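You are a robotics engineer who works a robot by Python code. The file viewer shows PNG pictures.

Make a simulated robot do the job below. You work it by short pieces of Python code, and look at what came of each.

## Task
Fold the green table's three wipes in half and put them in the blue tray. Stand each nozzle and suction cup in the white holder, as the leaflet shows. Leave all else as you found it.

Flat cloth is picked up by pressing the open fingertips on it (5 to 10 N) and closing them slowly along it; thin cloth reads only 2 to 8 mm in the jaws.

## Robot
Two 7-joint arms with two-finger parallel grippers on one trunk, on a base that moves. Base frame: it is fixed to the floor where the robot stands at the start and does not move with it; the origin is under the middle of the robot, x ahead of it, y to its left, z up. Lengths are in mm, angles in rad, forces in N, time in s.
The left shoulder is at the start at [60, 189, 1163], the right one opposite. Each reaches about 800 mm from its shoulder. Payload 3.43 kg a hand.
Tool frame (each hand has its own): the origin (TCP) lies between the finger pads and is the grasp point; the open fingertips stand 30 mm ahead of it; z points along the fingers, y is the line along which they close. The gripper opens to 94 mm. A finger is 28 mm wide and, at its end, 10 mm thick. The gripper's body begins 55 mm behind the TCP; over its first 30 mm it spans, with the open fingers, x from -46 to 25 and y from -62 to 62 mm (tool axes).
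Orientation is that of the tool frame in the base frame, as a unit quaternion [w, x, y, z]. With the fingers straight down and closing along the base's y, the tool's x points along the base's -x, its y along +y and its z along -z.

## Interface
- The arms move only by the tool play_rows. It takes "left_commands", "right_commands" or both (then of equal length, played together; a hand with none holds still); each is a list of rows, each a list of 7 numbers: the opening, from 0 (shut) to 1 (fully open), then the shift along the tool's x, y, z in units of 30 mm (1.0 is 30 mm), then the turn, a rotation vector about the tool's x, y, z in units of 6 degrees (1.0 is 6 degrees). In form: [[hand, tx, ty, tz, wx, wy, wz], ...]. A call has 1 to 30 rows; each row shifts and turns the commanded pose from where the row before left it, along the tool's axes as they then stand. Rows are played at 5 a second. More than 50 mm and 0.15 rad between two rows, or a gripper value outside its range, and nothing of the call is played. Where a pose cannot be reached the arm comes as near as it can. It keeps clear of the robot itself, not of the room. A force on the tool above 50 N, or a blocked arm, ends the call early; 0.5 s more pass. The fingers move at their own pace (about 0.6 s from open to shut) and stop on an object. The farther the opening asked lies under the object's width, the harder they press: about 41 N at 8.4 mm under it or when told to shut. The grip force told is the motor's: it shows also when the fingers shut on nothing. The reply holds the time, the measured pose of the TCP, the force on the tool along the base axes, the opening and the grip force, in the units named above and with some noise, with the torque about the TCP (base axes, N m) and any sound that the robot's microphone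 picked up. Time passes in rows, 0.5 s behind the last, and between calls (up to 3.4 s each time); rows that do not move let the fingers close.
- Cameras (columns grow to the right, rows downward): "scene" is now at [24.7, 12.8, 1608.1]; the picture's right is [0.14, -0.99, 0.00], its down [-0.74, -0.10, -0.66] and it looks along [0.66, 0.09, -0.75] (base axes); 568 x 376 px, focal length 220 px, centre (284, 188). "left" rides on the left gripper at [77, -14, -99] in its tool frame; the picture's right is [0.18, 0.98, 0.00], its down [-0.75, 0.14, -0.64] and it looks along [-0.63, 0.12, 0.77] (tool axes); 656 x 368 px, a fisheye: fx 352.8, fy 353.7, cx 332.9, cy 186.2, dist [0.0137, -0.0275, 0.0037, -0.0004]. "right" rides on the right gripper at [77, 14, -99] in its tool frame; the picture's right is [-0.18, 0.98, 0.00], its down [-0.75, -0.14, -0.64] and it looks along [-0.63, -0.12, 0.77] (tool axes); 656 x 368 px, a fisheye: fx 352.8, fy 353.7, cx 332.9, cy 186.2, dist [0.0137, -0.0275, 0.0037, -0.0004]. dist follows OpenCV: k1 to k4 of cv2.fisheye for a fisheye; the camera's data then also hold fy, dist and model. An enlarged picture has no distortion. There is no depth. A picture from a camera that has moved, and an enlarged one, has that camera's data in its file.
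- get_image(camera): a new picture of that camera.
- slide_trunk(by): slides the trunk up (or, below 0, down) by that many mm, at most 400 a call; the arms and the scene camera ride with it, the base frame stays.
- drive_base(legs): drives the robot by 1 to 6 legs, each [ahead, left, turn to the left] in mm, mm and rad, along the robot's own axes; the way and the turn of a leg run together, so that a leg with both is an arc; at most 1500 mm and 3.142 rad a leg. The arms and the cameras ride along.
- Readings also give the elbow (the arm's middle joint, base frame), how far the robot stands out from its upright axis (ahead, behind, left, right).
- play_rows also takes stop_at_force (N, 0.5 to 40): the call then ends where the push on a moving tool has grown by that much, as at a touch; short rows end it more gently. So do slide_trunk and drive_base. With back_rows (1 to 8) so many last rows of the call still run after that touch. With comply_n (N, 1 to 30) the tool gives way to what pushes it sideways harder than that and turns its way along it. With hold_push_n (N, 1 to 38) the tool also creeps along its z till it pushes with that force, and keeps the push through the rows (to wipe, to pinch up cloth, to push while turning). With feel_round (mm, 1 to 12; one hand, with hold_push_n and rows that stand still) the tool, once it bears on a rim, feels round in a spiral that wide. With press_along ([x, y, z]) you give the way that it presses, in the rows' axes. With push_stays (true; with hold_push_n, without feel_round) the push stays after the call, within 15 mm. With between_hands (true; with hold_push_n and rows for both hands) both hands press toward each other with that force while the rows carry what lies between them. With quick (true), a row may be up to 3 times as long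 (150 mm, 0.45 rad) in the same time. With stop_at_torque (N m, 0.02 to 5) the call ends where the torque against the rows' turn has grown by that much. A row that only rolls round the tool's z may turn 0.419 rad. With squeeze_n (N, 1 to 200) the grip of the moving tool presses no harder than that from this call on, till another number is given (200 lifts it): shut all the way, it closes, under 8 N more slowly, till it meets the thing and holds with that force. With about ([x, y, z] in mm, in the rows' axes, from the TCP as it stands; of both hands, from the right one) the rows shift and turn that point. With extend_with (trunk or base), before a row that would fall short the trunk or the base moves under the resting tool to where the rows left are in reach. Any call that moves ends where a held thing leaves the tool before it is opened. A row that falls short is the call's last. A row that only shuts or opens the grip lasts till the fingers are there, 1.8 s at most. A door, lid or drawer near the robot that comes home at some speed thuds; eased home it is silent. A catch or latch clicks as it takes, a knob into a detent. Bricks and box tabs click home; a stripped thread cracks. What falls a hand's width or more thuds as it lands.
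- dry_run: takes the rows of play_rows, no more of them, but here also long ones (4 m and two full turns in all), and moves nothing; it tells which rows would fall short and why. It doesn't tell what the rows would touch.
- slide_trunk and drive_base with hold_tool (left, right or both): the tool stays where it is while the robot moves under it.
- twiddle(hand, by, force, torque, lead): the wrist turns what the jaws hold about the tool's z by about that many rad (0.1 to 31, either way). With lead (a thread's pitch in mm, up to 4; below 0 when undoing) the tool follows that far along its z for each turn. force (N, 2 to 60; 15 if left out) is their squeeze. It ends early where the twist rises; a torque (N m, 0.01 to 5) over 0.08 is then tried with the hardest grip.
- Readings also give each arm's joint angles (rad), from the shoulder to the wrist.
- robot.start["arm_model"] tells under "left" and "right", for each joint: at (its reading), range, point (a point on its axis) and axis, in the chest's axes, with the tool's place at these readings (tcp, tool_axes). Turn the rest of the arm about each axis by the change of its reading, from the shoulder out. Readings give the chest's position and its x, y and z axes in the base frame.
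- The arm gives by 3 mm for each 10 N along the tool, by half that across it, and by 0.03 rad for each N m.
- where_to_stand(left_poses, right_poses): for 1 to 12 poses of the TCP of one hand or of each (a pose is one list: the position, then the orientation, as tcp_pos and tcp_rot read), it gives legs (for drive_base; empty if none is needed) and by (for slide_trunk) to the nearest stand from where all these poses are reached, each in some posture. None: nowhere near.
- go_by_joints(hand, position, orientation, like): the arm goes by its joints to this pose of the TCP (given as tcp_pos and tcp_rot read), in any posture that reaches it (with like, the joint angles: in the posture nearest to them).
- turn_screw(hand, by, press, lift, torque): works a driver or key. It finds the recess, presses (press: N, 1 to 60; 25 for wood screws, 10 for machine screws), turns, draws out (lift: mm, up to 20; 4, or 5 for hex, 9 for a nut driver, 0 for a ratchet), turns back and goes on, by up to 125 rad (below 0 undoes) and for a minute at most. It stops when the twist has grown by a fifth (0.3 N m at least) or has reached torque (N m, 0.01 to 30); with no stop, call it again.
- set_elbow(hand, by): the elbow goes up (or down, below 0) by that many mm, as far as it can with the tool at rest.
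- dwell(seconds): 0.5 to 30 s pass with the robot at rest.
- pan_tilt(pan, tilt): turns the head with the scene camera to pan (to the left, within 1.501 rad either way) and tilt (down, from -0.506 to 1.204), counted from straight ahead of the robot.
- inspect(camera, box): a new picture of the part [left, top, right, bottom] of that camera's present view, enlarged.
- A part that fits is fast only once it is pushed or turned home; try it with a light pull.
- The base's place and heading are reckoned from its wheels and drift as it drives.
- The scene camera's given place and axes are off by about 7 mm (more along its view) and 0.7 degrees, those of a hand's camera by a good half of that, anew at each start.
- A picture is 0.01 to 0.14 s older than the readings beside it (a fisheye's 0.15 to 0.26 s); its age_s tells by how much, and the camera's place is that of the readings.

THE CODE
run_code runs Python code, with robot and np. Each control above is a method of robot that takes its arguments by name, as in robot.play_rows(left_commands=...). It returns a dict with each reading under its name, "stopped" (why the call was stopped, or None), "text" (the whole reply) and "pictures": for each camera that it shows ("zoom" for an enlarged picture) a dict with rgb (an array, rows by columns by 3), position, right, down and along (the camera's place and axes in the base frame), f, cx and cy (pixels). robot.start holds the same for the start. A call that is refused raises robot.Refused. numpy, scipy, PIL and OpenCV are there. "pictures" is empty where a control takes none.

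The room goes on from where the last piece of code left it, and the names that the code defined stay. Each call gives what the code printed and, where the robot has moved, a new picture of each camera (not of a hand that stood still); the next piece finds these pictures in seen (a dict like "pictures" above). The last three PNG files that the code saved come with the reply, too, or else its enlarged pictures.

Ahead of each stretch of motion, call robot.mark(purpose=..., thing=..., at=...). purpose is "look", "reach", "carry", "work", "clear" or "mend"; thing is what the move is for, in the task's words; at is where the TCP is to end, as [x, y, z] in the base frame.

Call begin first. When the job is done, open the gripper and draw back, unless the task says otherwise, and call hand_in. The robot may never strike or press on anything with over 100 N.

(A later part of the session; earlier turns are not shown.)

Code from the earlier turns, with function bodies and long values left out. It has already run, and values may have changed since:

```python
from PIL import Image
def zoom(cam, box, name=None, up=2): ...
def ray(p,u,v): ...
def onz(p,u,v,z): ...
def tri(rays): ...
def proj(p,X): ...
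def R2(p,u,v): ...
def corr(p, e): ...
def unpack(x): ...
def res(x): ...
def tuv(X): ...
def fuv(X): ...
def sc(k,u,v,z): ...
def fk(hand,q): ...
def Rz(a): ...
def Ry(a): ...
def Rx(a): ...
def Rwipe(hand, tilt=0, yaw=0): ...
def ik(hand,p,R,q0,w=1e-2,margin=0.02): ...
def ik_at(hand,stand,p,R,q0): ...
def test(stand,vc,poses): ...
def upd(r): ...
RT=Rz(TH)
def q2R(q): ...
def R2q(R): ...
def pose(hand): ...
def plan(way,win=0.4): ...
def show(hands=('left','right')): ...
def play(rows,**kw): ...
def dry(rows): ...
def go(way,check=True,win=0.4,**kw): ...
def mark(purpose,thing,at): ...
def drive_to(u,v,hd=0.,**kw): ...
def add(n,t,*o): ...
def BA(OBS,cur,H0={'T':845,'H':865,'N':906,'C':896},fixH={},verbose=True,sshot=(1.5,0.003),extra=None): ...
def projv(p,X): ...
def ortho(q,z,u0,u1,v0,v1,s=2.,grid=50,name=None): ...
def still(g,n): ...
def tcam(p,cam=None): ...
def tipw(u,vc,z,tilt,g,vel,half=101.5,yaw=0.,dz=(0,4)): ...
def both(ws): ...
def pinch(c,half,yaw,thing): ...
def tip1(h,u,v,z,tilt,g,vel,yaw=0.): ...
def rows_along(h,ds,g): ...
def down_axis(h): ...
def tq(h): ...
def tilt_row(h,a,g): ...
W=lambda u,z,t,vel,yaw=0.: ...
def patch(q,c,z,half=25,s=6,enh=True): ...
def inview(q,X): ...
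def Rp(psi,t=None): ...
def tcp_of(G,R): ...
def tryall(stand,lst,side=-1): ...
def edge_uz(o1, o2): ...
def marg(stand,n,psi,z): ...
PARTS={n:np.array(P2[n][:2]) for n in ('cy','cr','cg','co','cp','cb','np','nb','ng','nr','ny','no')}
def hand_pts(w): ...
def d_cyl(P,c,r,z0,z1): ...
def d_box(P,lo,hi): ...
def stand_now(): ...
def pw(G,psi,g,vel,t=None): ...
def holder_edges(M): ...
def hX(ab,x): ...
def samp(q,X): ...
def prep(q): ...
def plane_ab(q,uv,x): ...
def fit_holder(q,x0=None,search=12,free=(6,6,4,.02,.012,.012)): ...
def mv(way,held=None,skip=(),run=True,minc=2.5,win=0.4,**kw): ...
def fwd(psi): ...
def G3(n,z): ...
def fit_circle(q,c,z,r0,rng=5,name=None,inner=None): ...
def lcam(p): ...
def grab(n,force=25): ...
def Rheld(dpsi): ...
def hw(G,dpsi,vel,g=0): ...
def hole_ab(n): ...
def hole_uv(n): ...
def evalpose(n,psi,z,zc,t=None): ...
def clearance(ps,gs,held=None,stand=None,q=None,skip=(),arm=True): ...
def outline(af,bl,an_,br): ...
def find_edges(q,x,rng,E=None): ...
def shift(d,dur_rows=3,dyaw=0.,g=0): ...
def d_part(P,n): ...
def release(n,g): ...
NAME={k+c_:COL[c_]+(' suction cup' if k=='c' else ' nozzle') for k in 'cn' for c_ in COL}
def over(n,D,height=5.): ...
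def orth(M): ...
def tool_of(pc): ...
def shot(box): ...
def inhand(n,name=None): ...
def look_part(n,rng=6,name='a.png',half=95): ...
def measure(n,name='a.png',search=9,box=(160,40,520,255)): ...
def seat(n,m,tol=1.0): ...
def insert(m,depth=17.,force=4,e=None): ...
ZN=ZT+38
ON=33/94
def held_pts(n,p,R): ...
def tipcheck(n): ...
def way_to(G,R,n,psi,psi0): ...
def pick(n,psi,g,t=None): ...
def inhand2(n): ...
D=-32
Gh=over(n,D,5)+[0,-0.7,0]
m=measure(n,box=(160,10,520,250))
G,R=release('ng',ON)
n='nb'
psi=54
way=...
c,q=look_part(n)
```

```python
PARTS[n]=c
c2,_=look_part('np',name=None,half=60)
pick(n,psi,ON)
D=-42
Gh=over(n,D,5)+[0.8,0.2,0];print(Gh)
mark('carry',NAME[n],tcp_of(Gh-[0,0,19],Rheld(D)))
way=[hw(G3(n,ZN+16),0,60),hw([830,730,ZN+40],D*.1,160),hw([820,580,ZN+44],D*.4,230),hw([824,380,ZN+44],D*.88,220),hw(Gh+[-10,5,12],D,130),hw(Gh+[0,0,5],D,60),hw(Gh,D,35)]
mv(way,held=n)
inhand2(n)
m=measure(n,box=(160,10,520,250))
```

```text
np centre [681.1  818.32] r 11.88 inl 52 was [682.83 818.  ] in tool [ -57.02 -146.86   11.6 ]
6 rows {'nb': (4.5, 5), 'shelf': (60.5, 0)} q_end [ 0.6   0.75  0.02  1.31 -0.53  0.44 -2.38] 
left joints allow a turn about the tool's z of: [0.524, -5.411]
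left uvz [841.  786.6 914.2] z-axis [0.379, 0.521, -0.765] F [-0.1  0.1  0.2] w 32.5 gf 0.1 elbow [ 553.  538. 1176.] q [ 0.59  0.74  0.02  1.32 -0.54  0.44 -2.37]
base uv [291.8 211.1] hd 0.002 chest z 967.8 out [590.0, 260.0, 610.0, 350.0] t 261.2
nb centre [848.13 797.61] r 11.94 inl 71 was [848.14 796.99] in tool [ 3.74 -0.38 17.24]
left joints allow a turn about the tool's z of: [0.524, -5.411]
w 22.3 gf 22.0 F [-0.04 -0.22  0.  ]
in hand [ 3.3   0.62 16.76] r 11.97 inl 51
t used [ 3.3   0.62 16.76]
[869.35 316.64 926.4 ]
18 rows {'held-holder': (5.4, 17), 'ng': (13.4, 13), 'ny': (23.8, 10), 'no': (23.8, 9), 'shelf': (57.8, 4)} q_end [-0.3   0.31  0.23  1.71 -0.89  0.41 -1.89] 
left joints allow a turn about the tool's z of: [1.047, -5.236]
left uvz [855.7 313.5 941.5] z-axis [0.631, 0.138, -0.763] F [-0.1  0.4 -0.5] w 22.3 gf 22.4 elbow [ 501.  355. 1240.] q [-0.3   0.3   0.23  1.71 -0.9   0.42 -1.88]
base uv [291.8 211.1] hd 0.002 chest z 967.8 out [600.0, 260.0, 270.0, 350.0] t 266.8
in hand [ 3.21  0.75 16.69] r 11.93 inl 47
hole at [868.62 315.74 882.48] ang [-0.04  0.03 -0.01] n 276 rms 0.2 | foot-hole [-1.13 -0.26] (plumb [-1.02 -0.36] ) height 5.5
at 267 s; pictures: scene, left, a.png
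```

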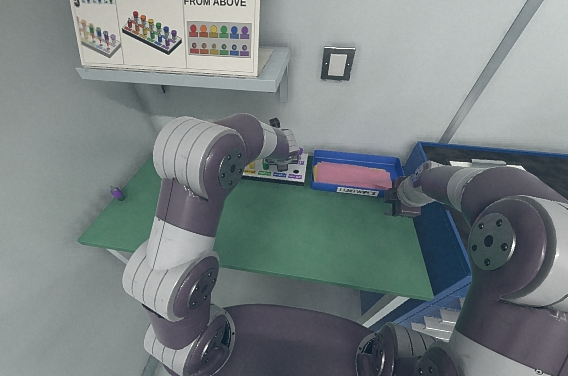

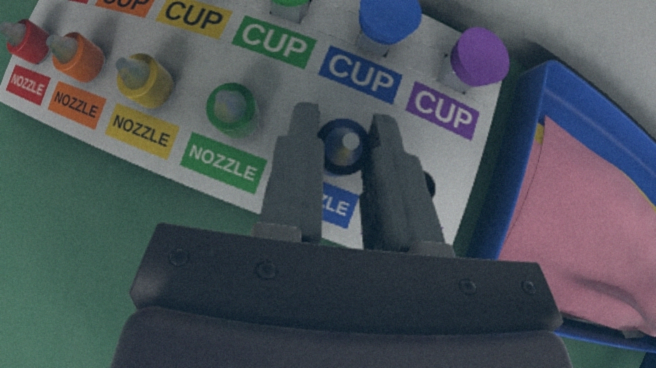

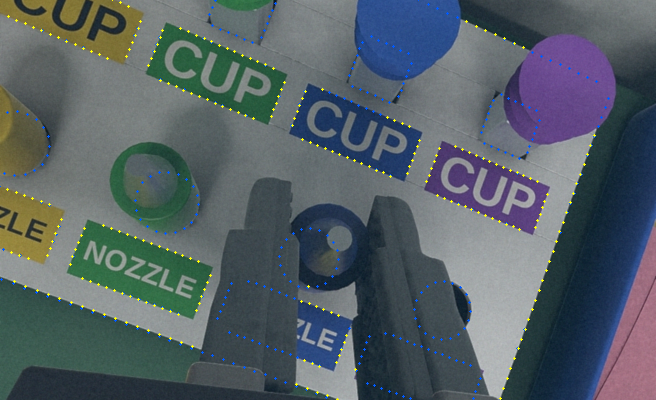

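```python
d=insert(m,e=(m['e1']+m['e2'])/2*0.8,force=5)
inhand2(n)
m=measure(n,box=(160,10,520,250))
```

```text
STOPPED: stopped in row 8 (left hand): the force on the tool changed by as much as was asked; the commanded pose now lies on the row's line, as far along as the tool got
left joints allow a turn about the tool's z of: [1.222, -5.236] | stopped in row 8 (left hand): the force on the tool changed by as much as was asked; the commanded pose now lies on the row's line, as far along as the tool got
left uvz [856.  313.7 921.6] z-axis [0.633, 0.136, -0.762] F [ 0.1 -0.2  0. ] w 22.3 gf 22.3 elbow [ 509.  353. 1232.] q [-0.3   0.3   0.3   1.7  -1.02  0.38 -1.75]
base uv [291.8 211.1] hd 0.002 chest z 967.8 out [600.0, 260.0, 270.0, 350.0] t 269.3
depth below rim 14.4 grip z vs pick 7.5
in hand [ 3.23  0.89 16.71] r 11.89 inl 48
hole at [868.53 315.67 882.5 ] ang [-0.1  -0.02  0.08] n 261 rms 0.19 | foot-hole [-0.13 -0.06] (plumb [-0.26 -0.19] ) height -14.4
at 269 s; pictures: scene, left, a.png
```

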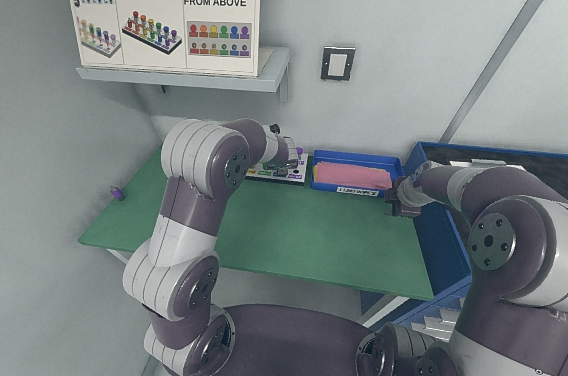

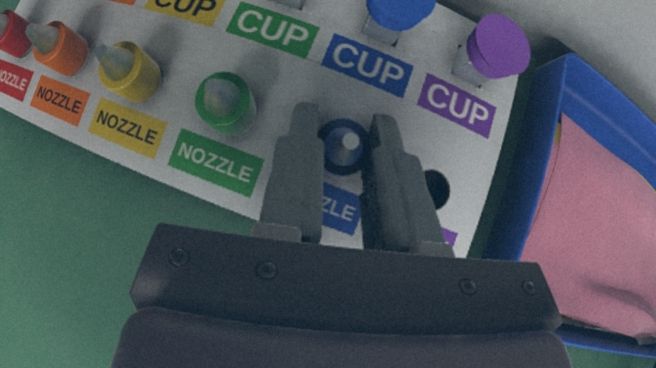

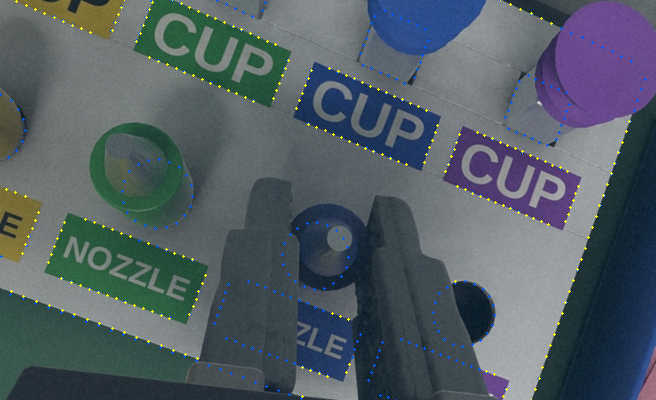

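```python
p,R=pose('left');G=p+20*R[:,2]
PARTS['np']=np.array([682.,818.3])
def wayp(G,R,psi):
    return [(tcp_of(G-30*fwd(12)+[0,0,24],R),R,ON,70),
     pw([810,380,ZN+56],22,ON,170),
     pw([715,660,ZN+50],psi-10,ON,230),
     pw(G3('np',ZN+32)-30*fwd(psi),psi,ON,140)]
for psi in (68,72,76):
    mv(wayp(G,R,psi)+[pw(G3('np',ZN+8)-8*fwd(psi),psi,ON,80),pw(G3('np',ZN),psi,ON,40)],run=False,skip=('nb',))
print([ (j['range']) for j in robot.start['arm_model']['left']['joints']] if 'joints' in robot.start['arm_model']['left'] else robot.start['arm_model']['left'].keys())
```

```text
22 rows {'np': (4.5, 19), 'holder': (9.0, 0), 'wall': (10.9, 21), 'ng': (24.7, 1), 'shelf': (74.0, 6)} q_end [ 0.8   0.34  0.28  1.7  -0.98  0.3  -1.88] 
22 rows {'np': (4.5, 21), 'holder': (9.0, 0), 'wall': (12.2, 21), 'ng': (24.8, 1), 'shelf': (74.0, 6)} q_end [ 0.78  0.35  0.29  1.67 -1.    0.36 -1.79] 
22 rows {'np': (4.5, 21), 'holder': (9.0, 0), 'wall': (13.6, 21), 'ng': (24.8, 1), 'shelf': (74.0, 6)} q_end [ 0.76  0.36  0.29  1.64 -1.01  0.42 -1.72] 
dict_keys(['at', 'range', 'point', 'axis', 'slides', 'tcp', 'tool_axes'])
at 269 s; pictures: scene
```

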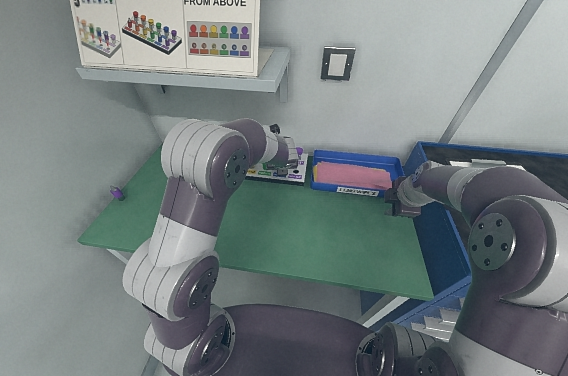

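```python
G,R=release('nb',ON)
n='np';psi=70
mark('reach',NAME[n],tcp_of(G3(n,ZN),Rp(psi)))
mv(wayp(G,R,psi))
c,q=look_part(n)
```

```text
left joints allow a turn about the tool's z of: [1.222, -5.236]
19 rows {'nb': (3.0, 0), 'holder': (9.1, 0), 'ng': (12.8, 0), 'np': (18.4, 18), 'shelf': (74.1, 6)} q_end [ 0.76  0.24  0.24  1.79 -0.91  0.37 -1.9 ] 
left joints allow a turn about the tool's z of: [1.047, -5.236]
left uvz [668.2 778.4 945.2] z-axis [0.217, 0.604, -0.767] F [ 0.5 -0.4 -0.1] w 33.4 gf 0.1 elbow [ 454.  496. 1248.] q [ 0.75  0.23  0.25  1.78 -0.92  0.38 -1.89]
base uv [291.8 211.1] hd 0.002 chest z 967.9 out [470.0, 260.0, 600.0, 350.0] t 274.6
np centre [683.94 817.69] r 12.0 inl 59 was [682.  818.3] in tool [ 6.22  2.11 59.9 ]
at 275 s; pictures: scene, left, a.png
```

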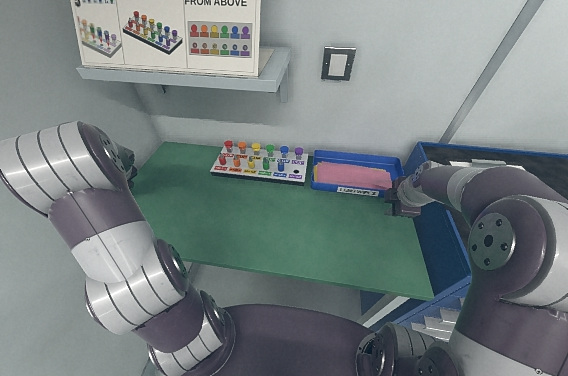

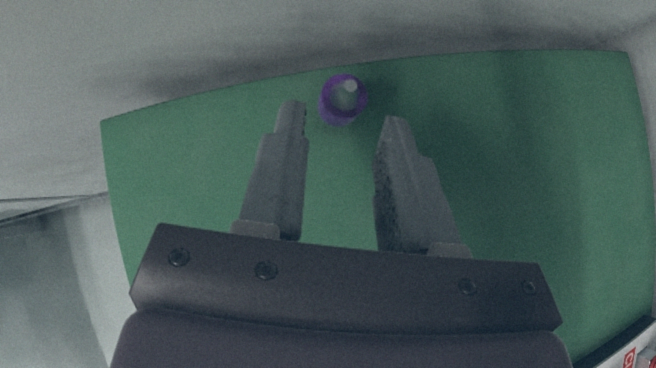

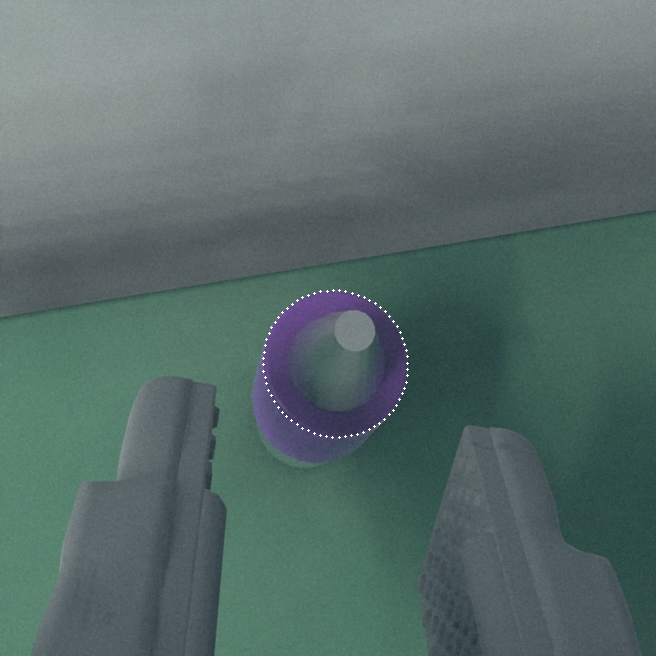

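```python
PARTS[n]=c
pick(n,psi,ON)
D=-60
Gh=over(n,D,5)+[1.3,0.2,0];print(Gh)
mark('carry',NAME[n],tcp_of(Gh-[0,0,19],Rheld(D)))
way=[hw(G3(n,ZN+16)-3*fwd(psi),0,60),hw([700,750,ZN+40],D*.1,160),hw([760,540,ZN+46],D*.5,230),hw([822,330,ZN+44],D*.9,220),hw(Gh+[-10,5,12],D,130),hw(Gh+[0,0,5],D,60),hw(Gh,D,35)]
mv(way,held=n)
inhand2(n)
m=measure(n,box=(160,10,520,250))
```

```text
6 rows {'np': (4.5, 5), 'wall': (12.1, 5), 'shelf': (135.7, 0)} q_end [ 0.78  0.34  0.29  1.68 -0.99  0.33 -1.83] 
left joints allow a turn about the tool's z of: [1.222, -5.411]
left uvz [679.2 805.1 913.2] z-axis [0.225, 0.604, -0.765] F [ 0.  -0.1  0. ] w 33.4 gf 0.1 elbow [ 475.  523. 1227.] q [ 0.78  0.33  0.3   1.69 -1.    0.32 -1.82]
base uv [291.8 211.1] hd 0.002 chest z 967.8 out [470.0, 260.0, 630.0, 350.0] t 276.1
np centre [682.78 818.6 ] r 11.88 inl 70 was [683.94 817.69] in tool [ 4.5  -0.64 16.92]
left joints allow a turn about the tool's z of: [1.222, -5.411]
w 22.8 gf 21.9 F [-0.11 -0.34  0.5 ]
in hand [ 4.38  0.66 16.37] r 11.89 inl 51
t used [ 4.38  0.66 16.37]
[868.5  262.59 925.4 ]
20 rows {'held-holder': (4.4, 19), 'nb': (11.8, 15), 'wall': (14.2, 0), 'shelf': (80.0, 15)} q_end [-0.41  0.35  0.23  1.63 -0.88  0.47 -1.85] 
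left joints allow a turn about the tool's z of: [1.222, -5.236]
left uvz [855.1 260.5 941.6] z-axis [0.635, 0.107, -0.765] F [ 0.1 -0.1 -0.4] w 22.8 gf 22.5 elbow [ 506.  334. 1233.] q [-0.42  0.34  0.23  1.64 -0.88  0.48 -1.84]
base uv [291.8 211.1] hd 0.002 chest z 968.1 out [600.0, 260.0, 280.0, 350.0] t 281.9
in hand [ 4.3   0.61 16.31] r 11.86 inl 47
hole at [867.95 262.67 882.68] ang [-0.07  0.07 -0.04] n 222 rms 0.21 | foot-hole [-0.17 -0.6 ] (plumb [-0.03 -0.59] ) height 6.4
at 282 s; pictures: scene, left, a.png
```

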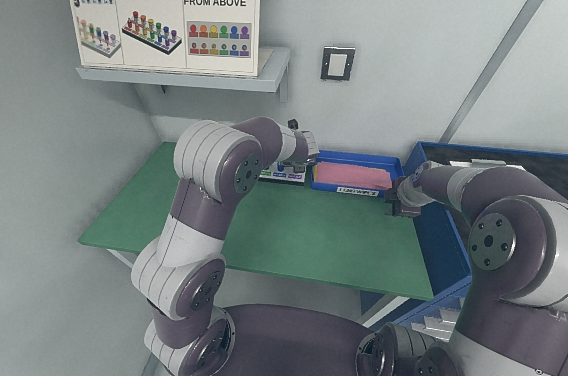

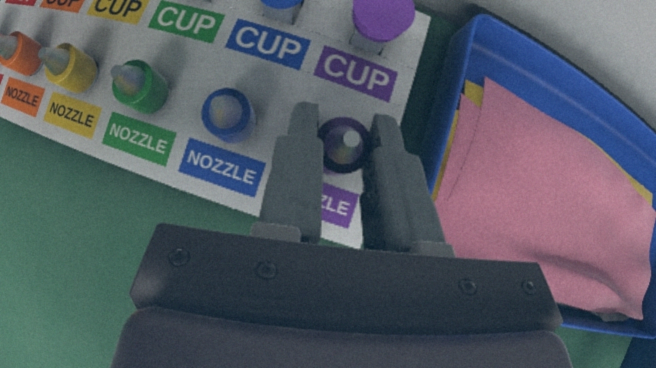

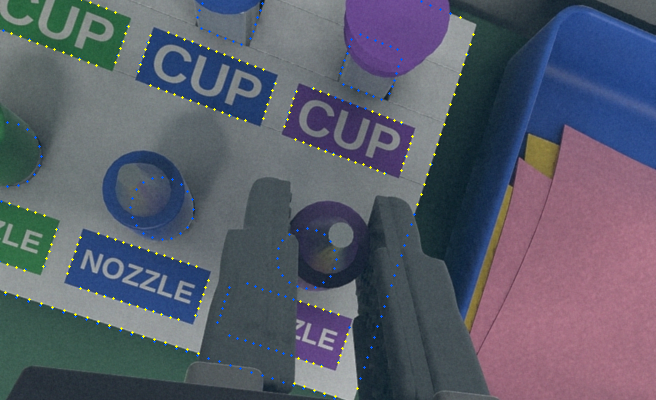

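```python
d=insert(m,e=(m['e1']+m['e2'])/2*0.8,force=5)
inhand2(n)
m=measure(n,box=(160,10,520,250))
```

```text
STOPPED: stopped in row 8 (left hand): the force on the tool changed by as much as was asked; the commanded pose now lies on the row's line, as far along as the tool got
left joints allow a turn about the tool's z of: [1.222, -5.236] | stopped in row 8 (left hand): the force on the tool changed by as much as was asked; the commanded pose now lies on the row's line, as far along as the tool got
left uvz [855.  260.3 921.3] z-axis [0.635, 0.105, -0.765] F [ 0.3 -0.4  0.2] w 22.8 gf 21.9 elbow [ 513.  331. 1226.] q [-0.41  0.34  0.28  1.64 -0.97  0.44 -1.74]
base uv [291.8 211.1] hd 0.002 chest z 968.1 out [600.0, 260.0, 280.0, 350.0] t 284.3
depth below rim 13.9 grip z vs pick 8.1
in hand [ 4.31  0.63 16.32] r 11.87 inl 48
hole at [867.88 261.77 882.54] ang [-0.08  0.   -0.  ] n 205 rms 0.2 | foot-hole [-0.21  0.38] (plumb [-0.12  0.38] ) height -13.7
at 284 s; pictures: scene, left, a.png
```

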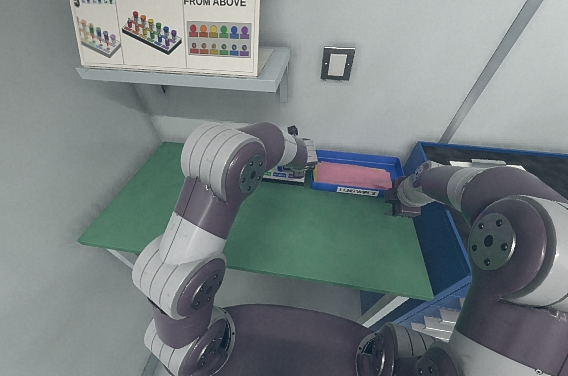

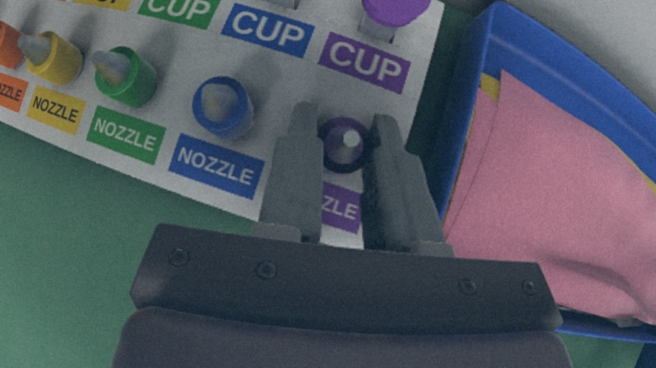

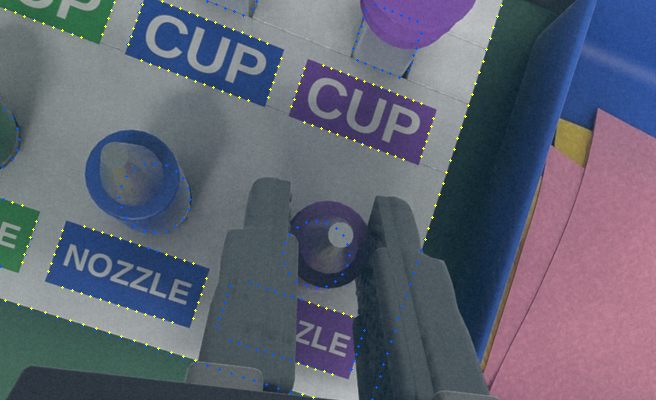

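```python
G,R=release('np',ON)
Ge=np.array([710,570,990.])
mark('clear',NAME['np'],tcp_of(Ge,Rp(45)))
way=[(tcp_of(G-30*fwd(10)+[0,0,26],R),R,ON,70),
     pw([795,320,ZN+70],18,ON,170),
     pw(Ge,45,0.6,200)]
mv(way)
show(['left','right'])
zoom('scene',[205,125,315,198],'c.png')
zoom('scene',[305,135,415,208],'d.png')
zoom('scene',[70,0,270,80],'e.png')
```

```text
left joints allow a turn about the tool's z of: [1.222, -5.236]
14 rows {'np': (3.4, 0), 'holder': (7.7, 0), 'nb': (12.5, 0), 'shelf': (56.0, 7)} q_end [ 0.26 -0.15  0.2   2.1  -0.77  0.48 -2.02] 
left joints allow a turn about the tool's z of: [1.047, -5.061]
left uvz [ 701.   561.2 1005.2] z-axis [0.454, 0.453, -0.767] F [-0.   0.1  0.1] w 55.8 gf 0.1 elbow [ 372.  406. 1286.] q [ 0.26 -0.14  0.19  2.12 -0.78  0.47 -2.  ]
base uv [291.8 211.1] hd 0.002 chest z 971.6 out [470.0, 260.0, 400.0, 350.0] t 288.7
left uvz [ 701.   561.2 1005.2] z-axis [0.454, 0.453, -0.767] F [-0.   0.1  0.1] w 55.8 gf 0.1 elbow [ 372.  406. 1286.] q [ 0.26 -0.14  0.19  2.12 -0.78  0.47 -2.  ]
right uvz [731.9 -29.6 923.5] z-axis [0.421, 0.002, -0.907] F [-0.3 -0.6 -0.5] w 31.0 gf 0.1 elbow [ 412.   12. 1245.] q [ 0.18 -0.31  0.82  1.71  0.16  0.5  -1.87]
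base uv [291.8 211.1] hd 0.002 chest z 971.6 out [470.0, 260.0, 400.0, 350.0] t 288.7
at 289 s; pictures: scene, left, c.png, d.png, e.png
```

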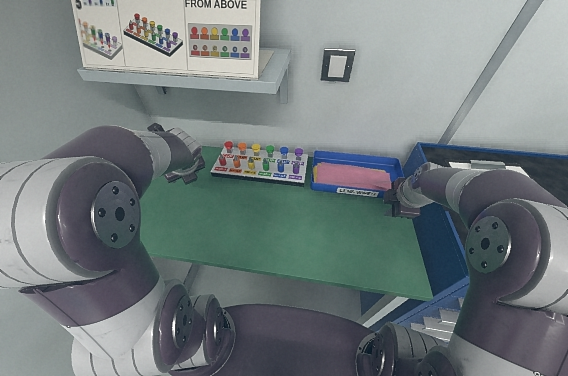

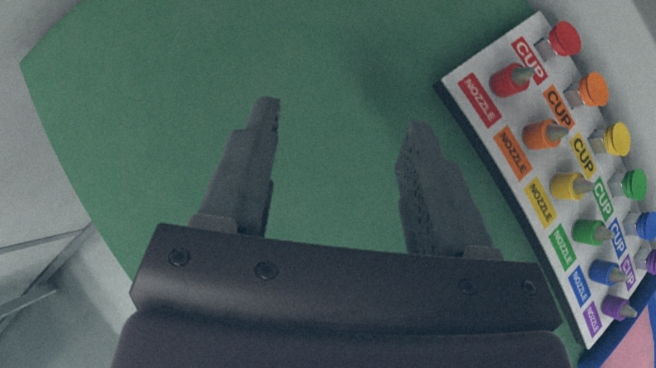

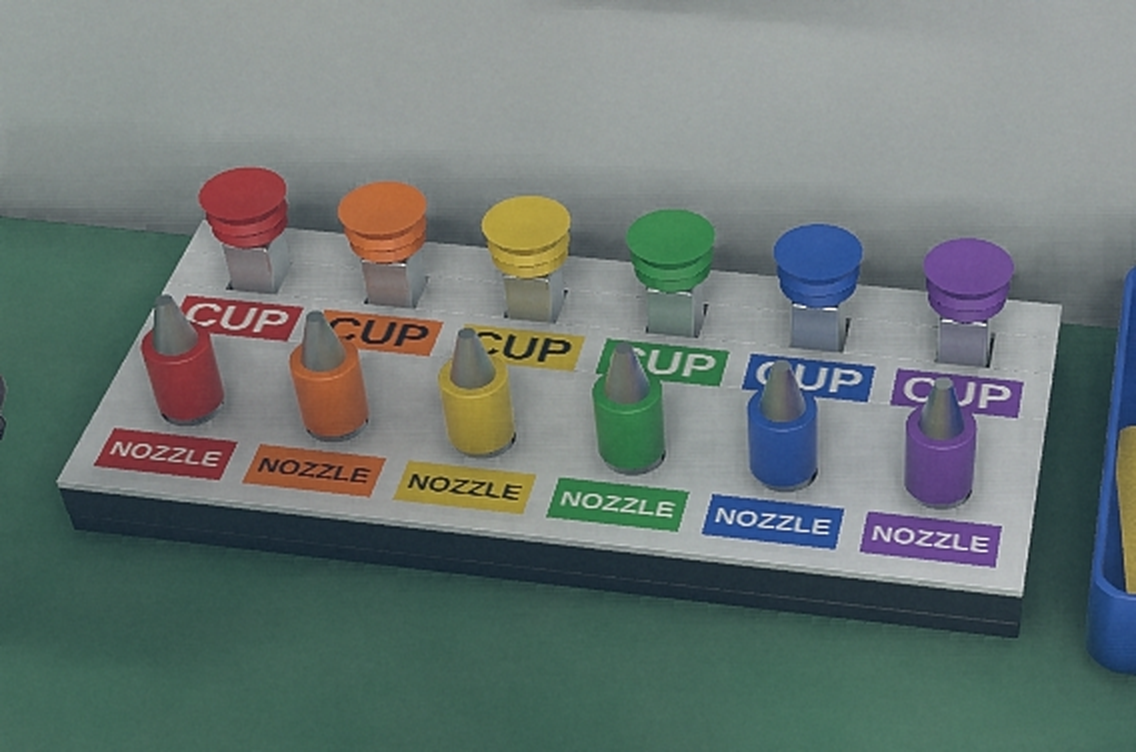

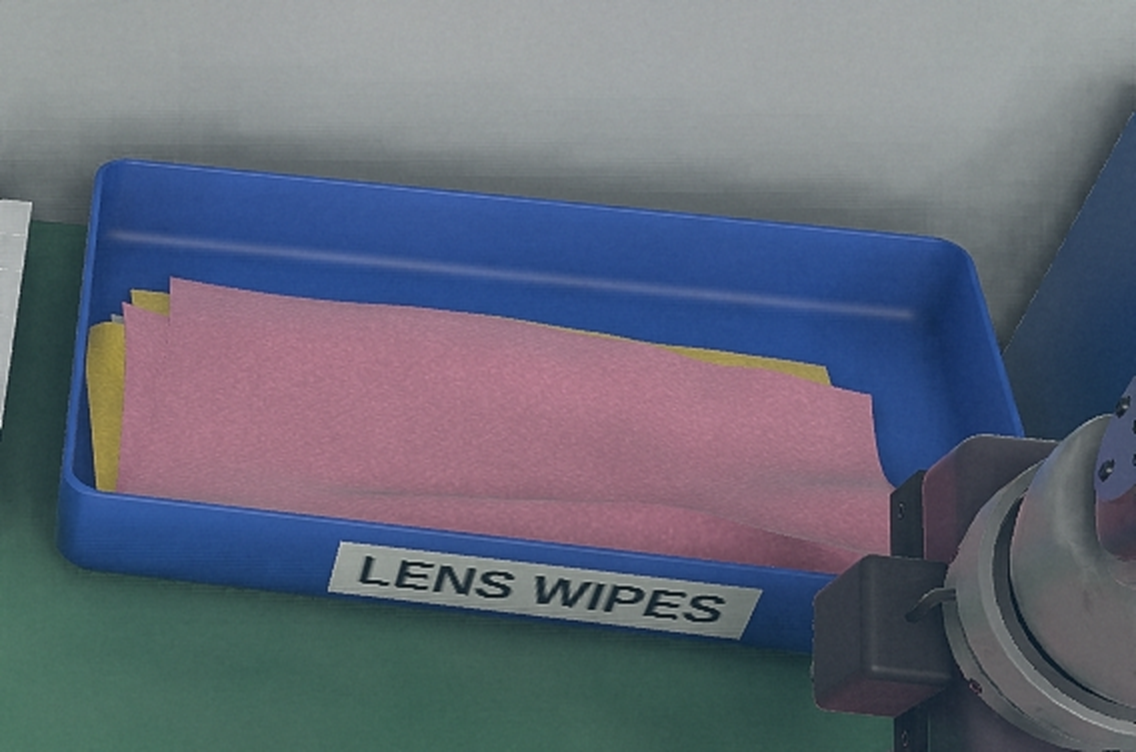

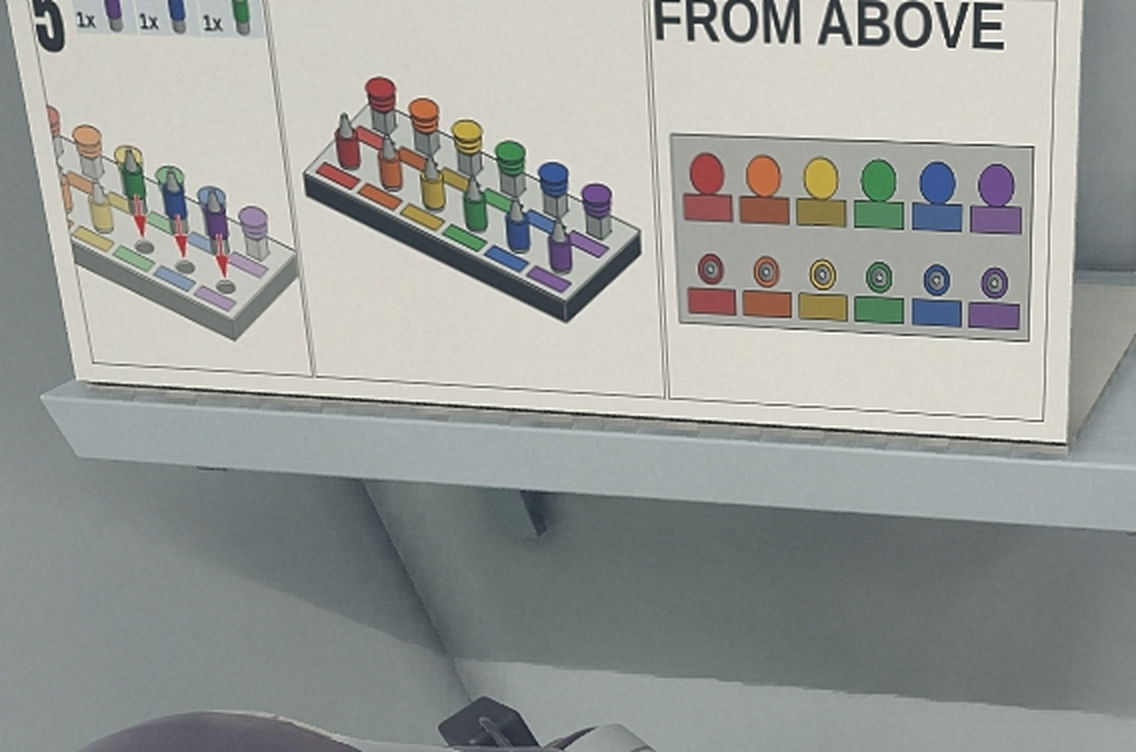

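```python
r=robot.get_image(camera='right');q=r['pictures']['right']
Image.fromarray(q['rgb'].astype(np.uint8)).resize((1312,736),Image.LANCZOS).save('a.png')
sc=robot.get_image(camera='scene')['pictures']['scene']
def back(uv,z):
    d=np.array(sc['along'])+np.array(sc['right'])*(uv[0]-sc['cx'])/sc['f']+np.array(sc['down'])*(uv[1]-sc['cy'])/sc['f']
    P=np.array(sc['position']);return RT.T@(P+d*(z-P[2])/d[2])
s=110/1136
for nm,uv,z in [('tray front-left foot',(75,565),860.5),('tray front foot right',(805,650),860.5),('tray back right rim',(965,245),900)]:
    print(nm,back((305+uv[0]*s,135+uv[1]*s),z).round(0))
p,R=pose('right');print(p,R.round(2),p+30*R[:,2])
zoom('scene',[60,120,460,320],'c.png')
```

```text
tray front-left foot [811. 197. 860.]
tray front foot right [807. -33. 860.]
tray back right rim [966. -97. 900.]
[731.92 -29.58 923.5 ] [[ 0.   -0.91  0.42]
 [-1.    0.    0.  ]
 [-0.   -0.42 -0.91]] [744.55 -29.53 896.29]
at 289 s; pictures: a.png, c.png
```

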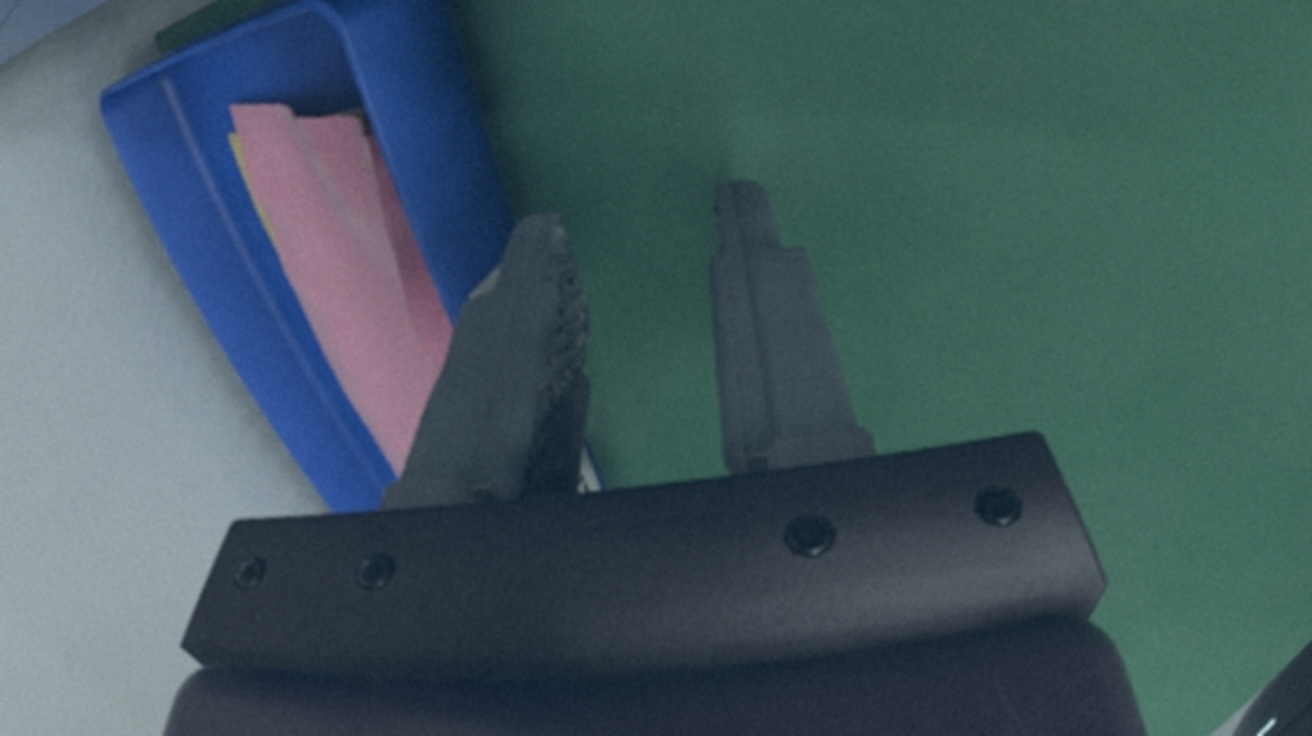

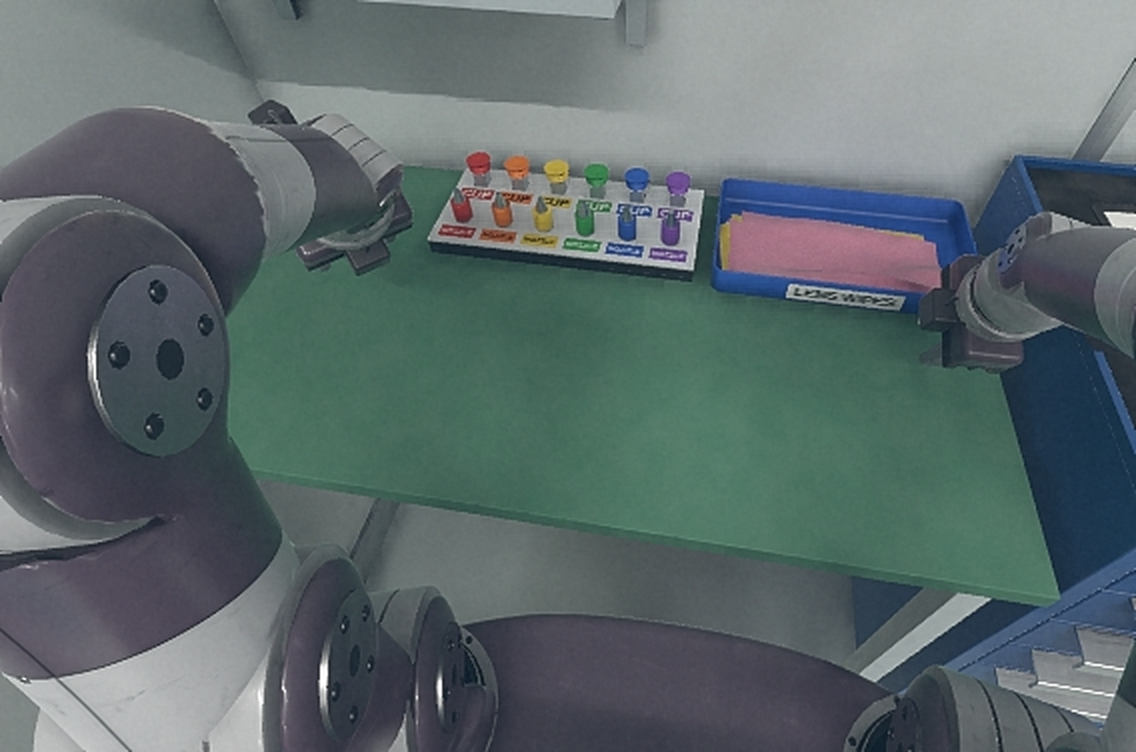

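```python
p,R=pose('right')
steps=[10,20,28,28,20,10]
rows=[[float(0.33+0.27*(i+1)/6),0,0,-s_/30,0,0,0] for i,s_ in enumerate(steps)]
t=robot.dry_run(right_commands=rows)['text'];print(t)
if 'every row is in reach' in t:
    mark('clear','blue tray with the wipes',p-sum(steps)*R[:,2])
    play({'right':rows});show(['right'])
zoom('scene',[200,120,420,215],'c.png')
```

```text
every row is in reach
right joints allow a turn about the tool's z of: [4.887, -1.047]
right uvz [ 682.8  -29.2 1028.6] z-axis [0.425, -0.002, -0.905] F [-0.3 -0.7 -0.4] w 55.9 gf 0.1 elbow [ 336.   28. 1276.] q [ 0.22 -0.34  0.33  1.93  0.13  0.79 -1.85]
base uv [291.8 211.1] hd 0.002 chest z 966.8 out [460.0, 260.0, 400.0, 350.0] t 291.0
at 291 s; pictures: scene, right, c.png
```

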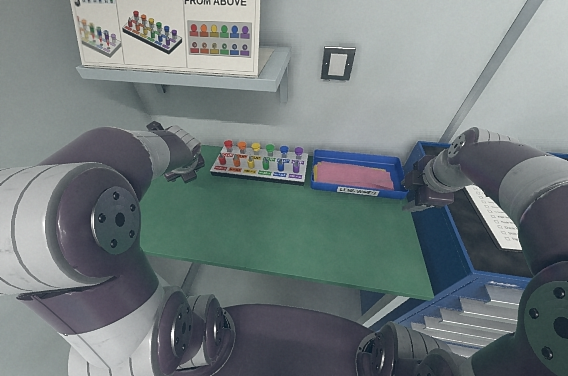

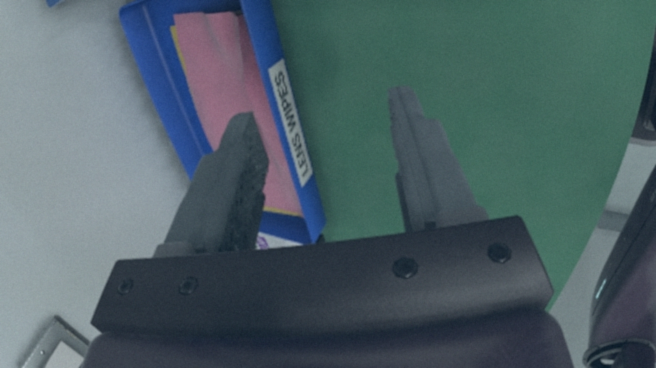

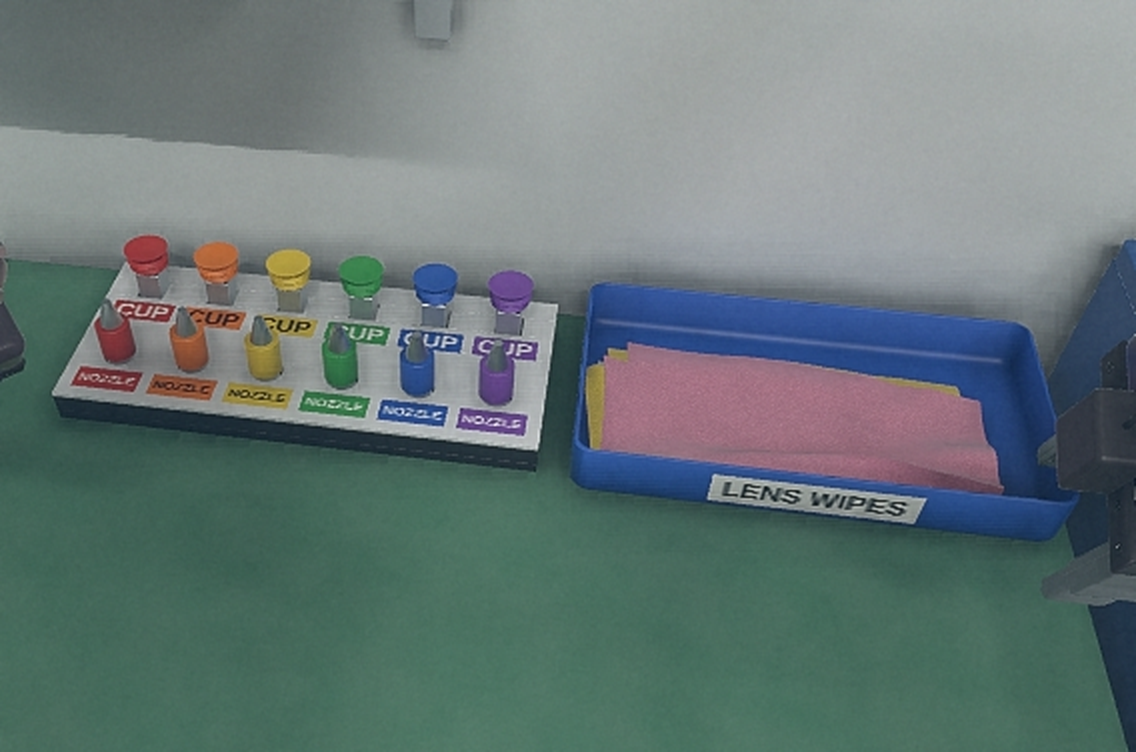

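Request:
hand_in()

```text
Handed in.
```

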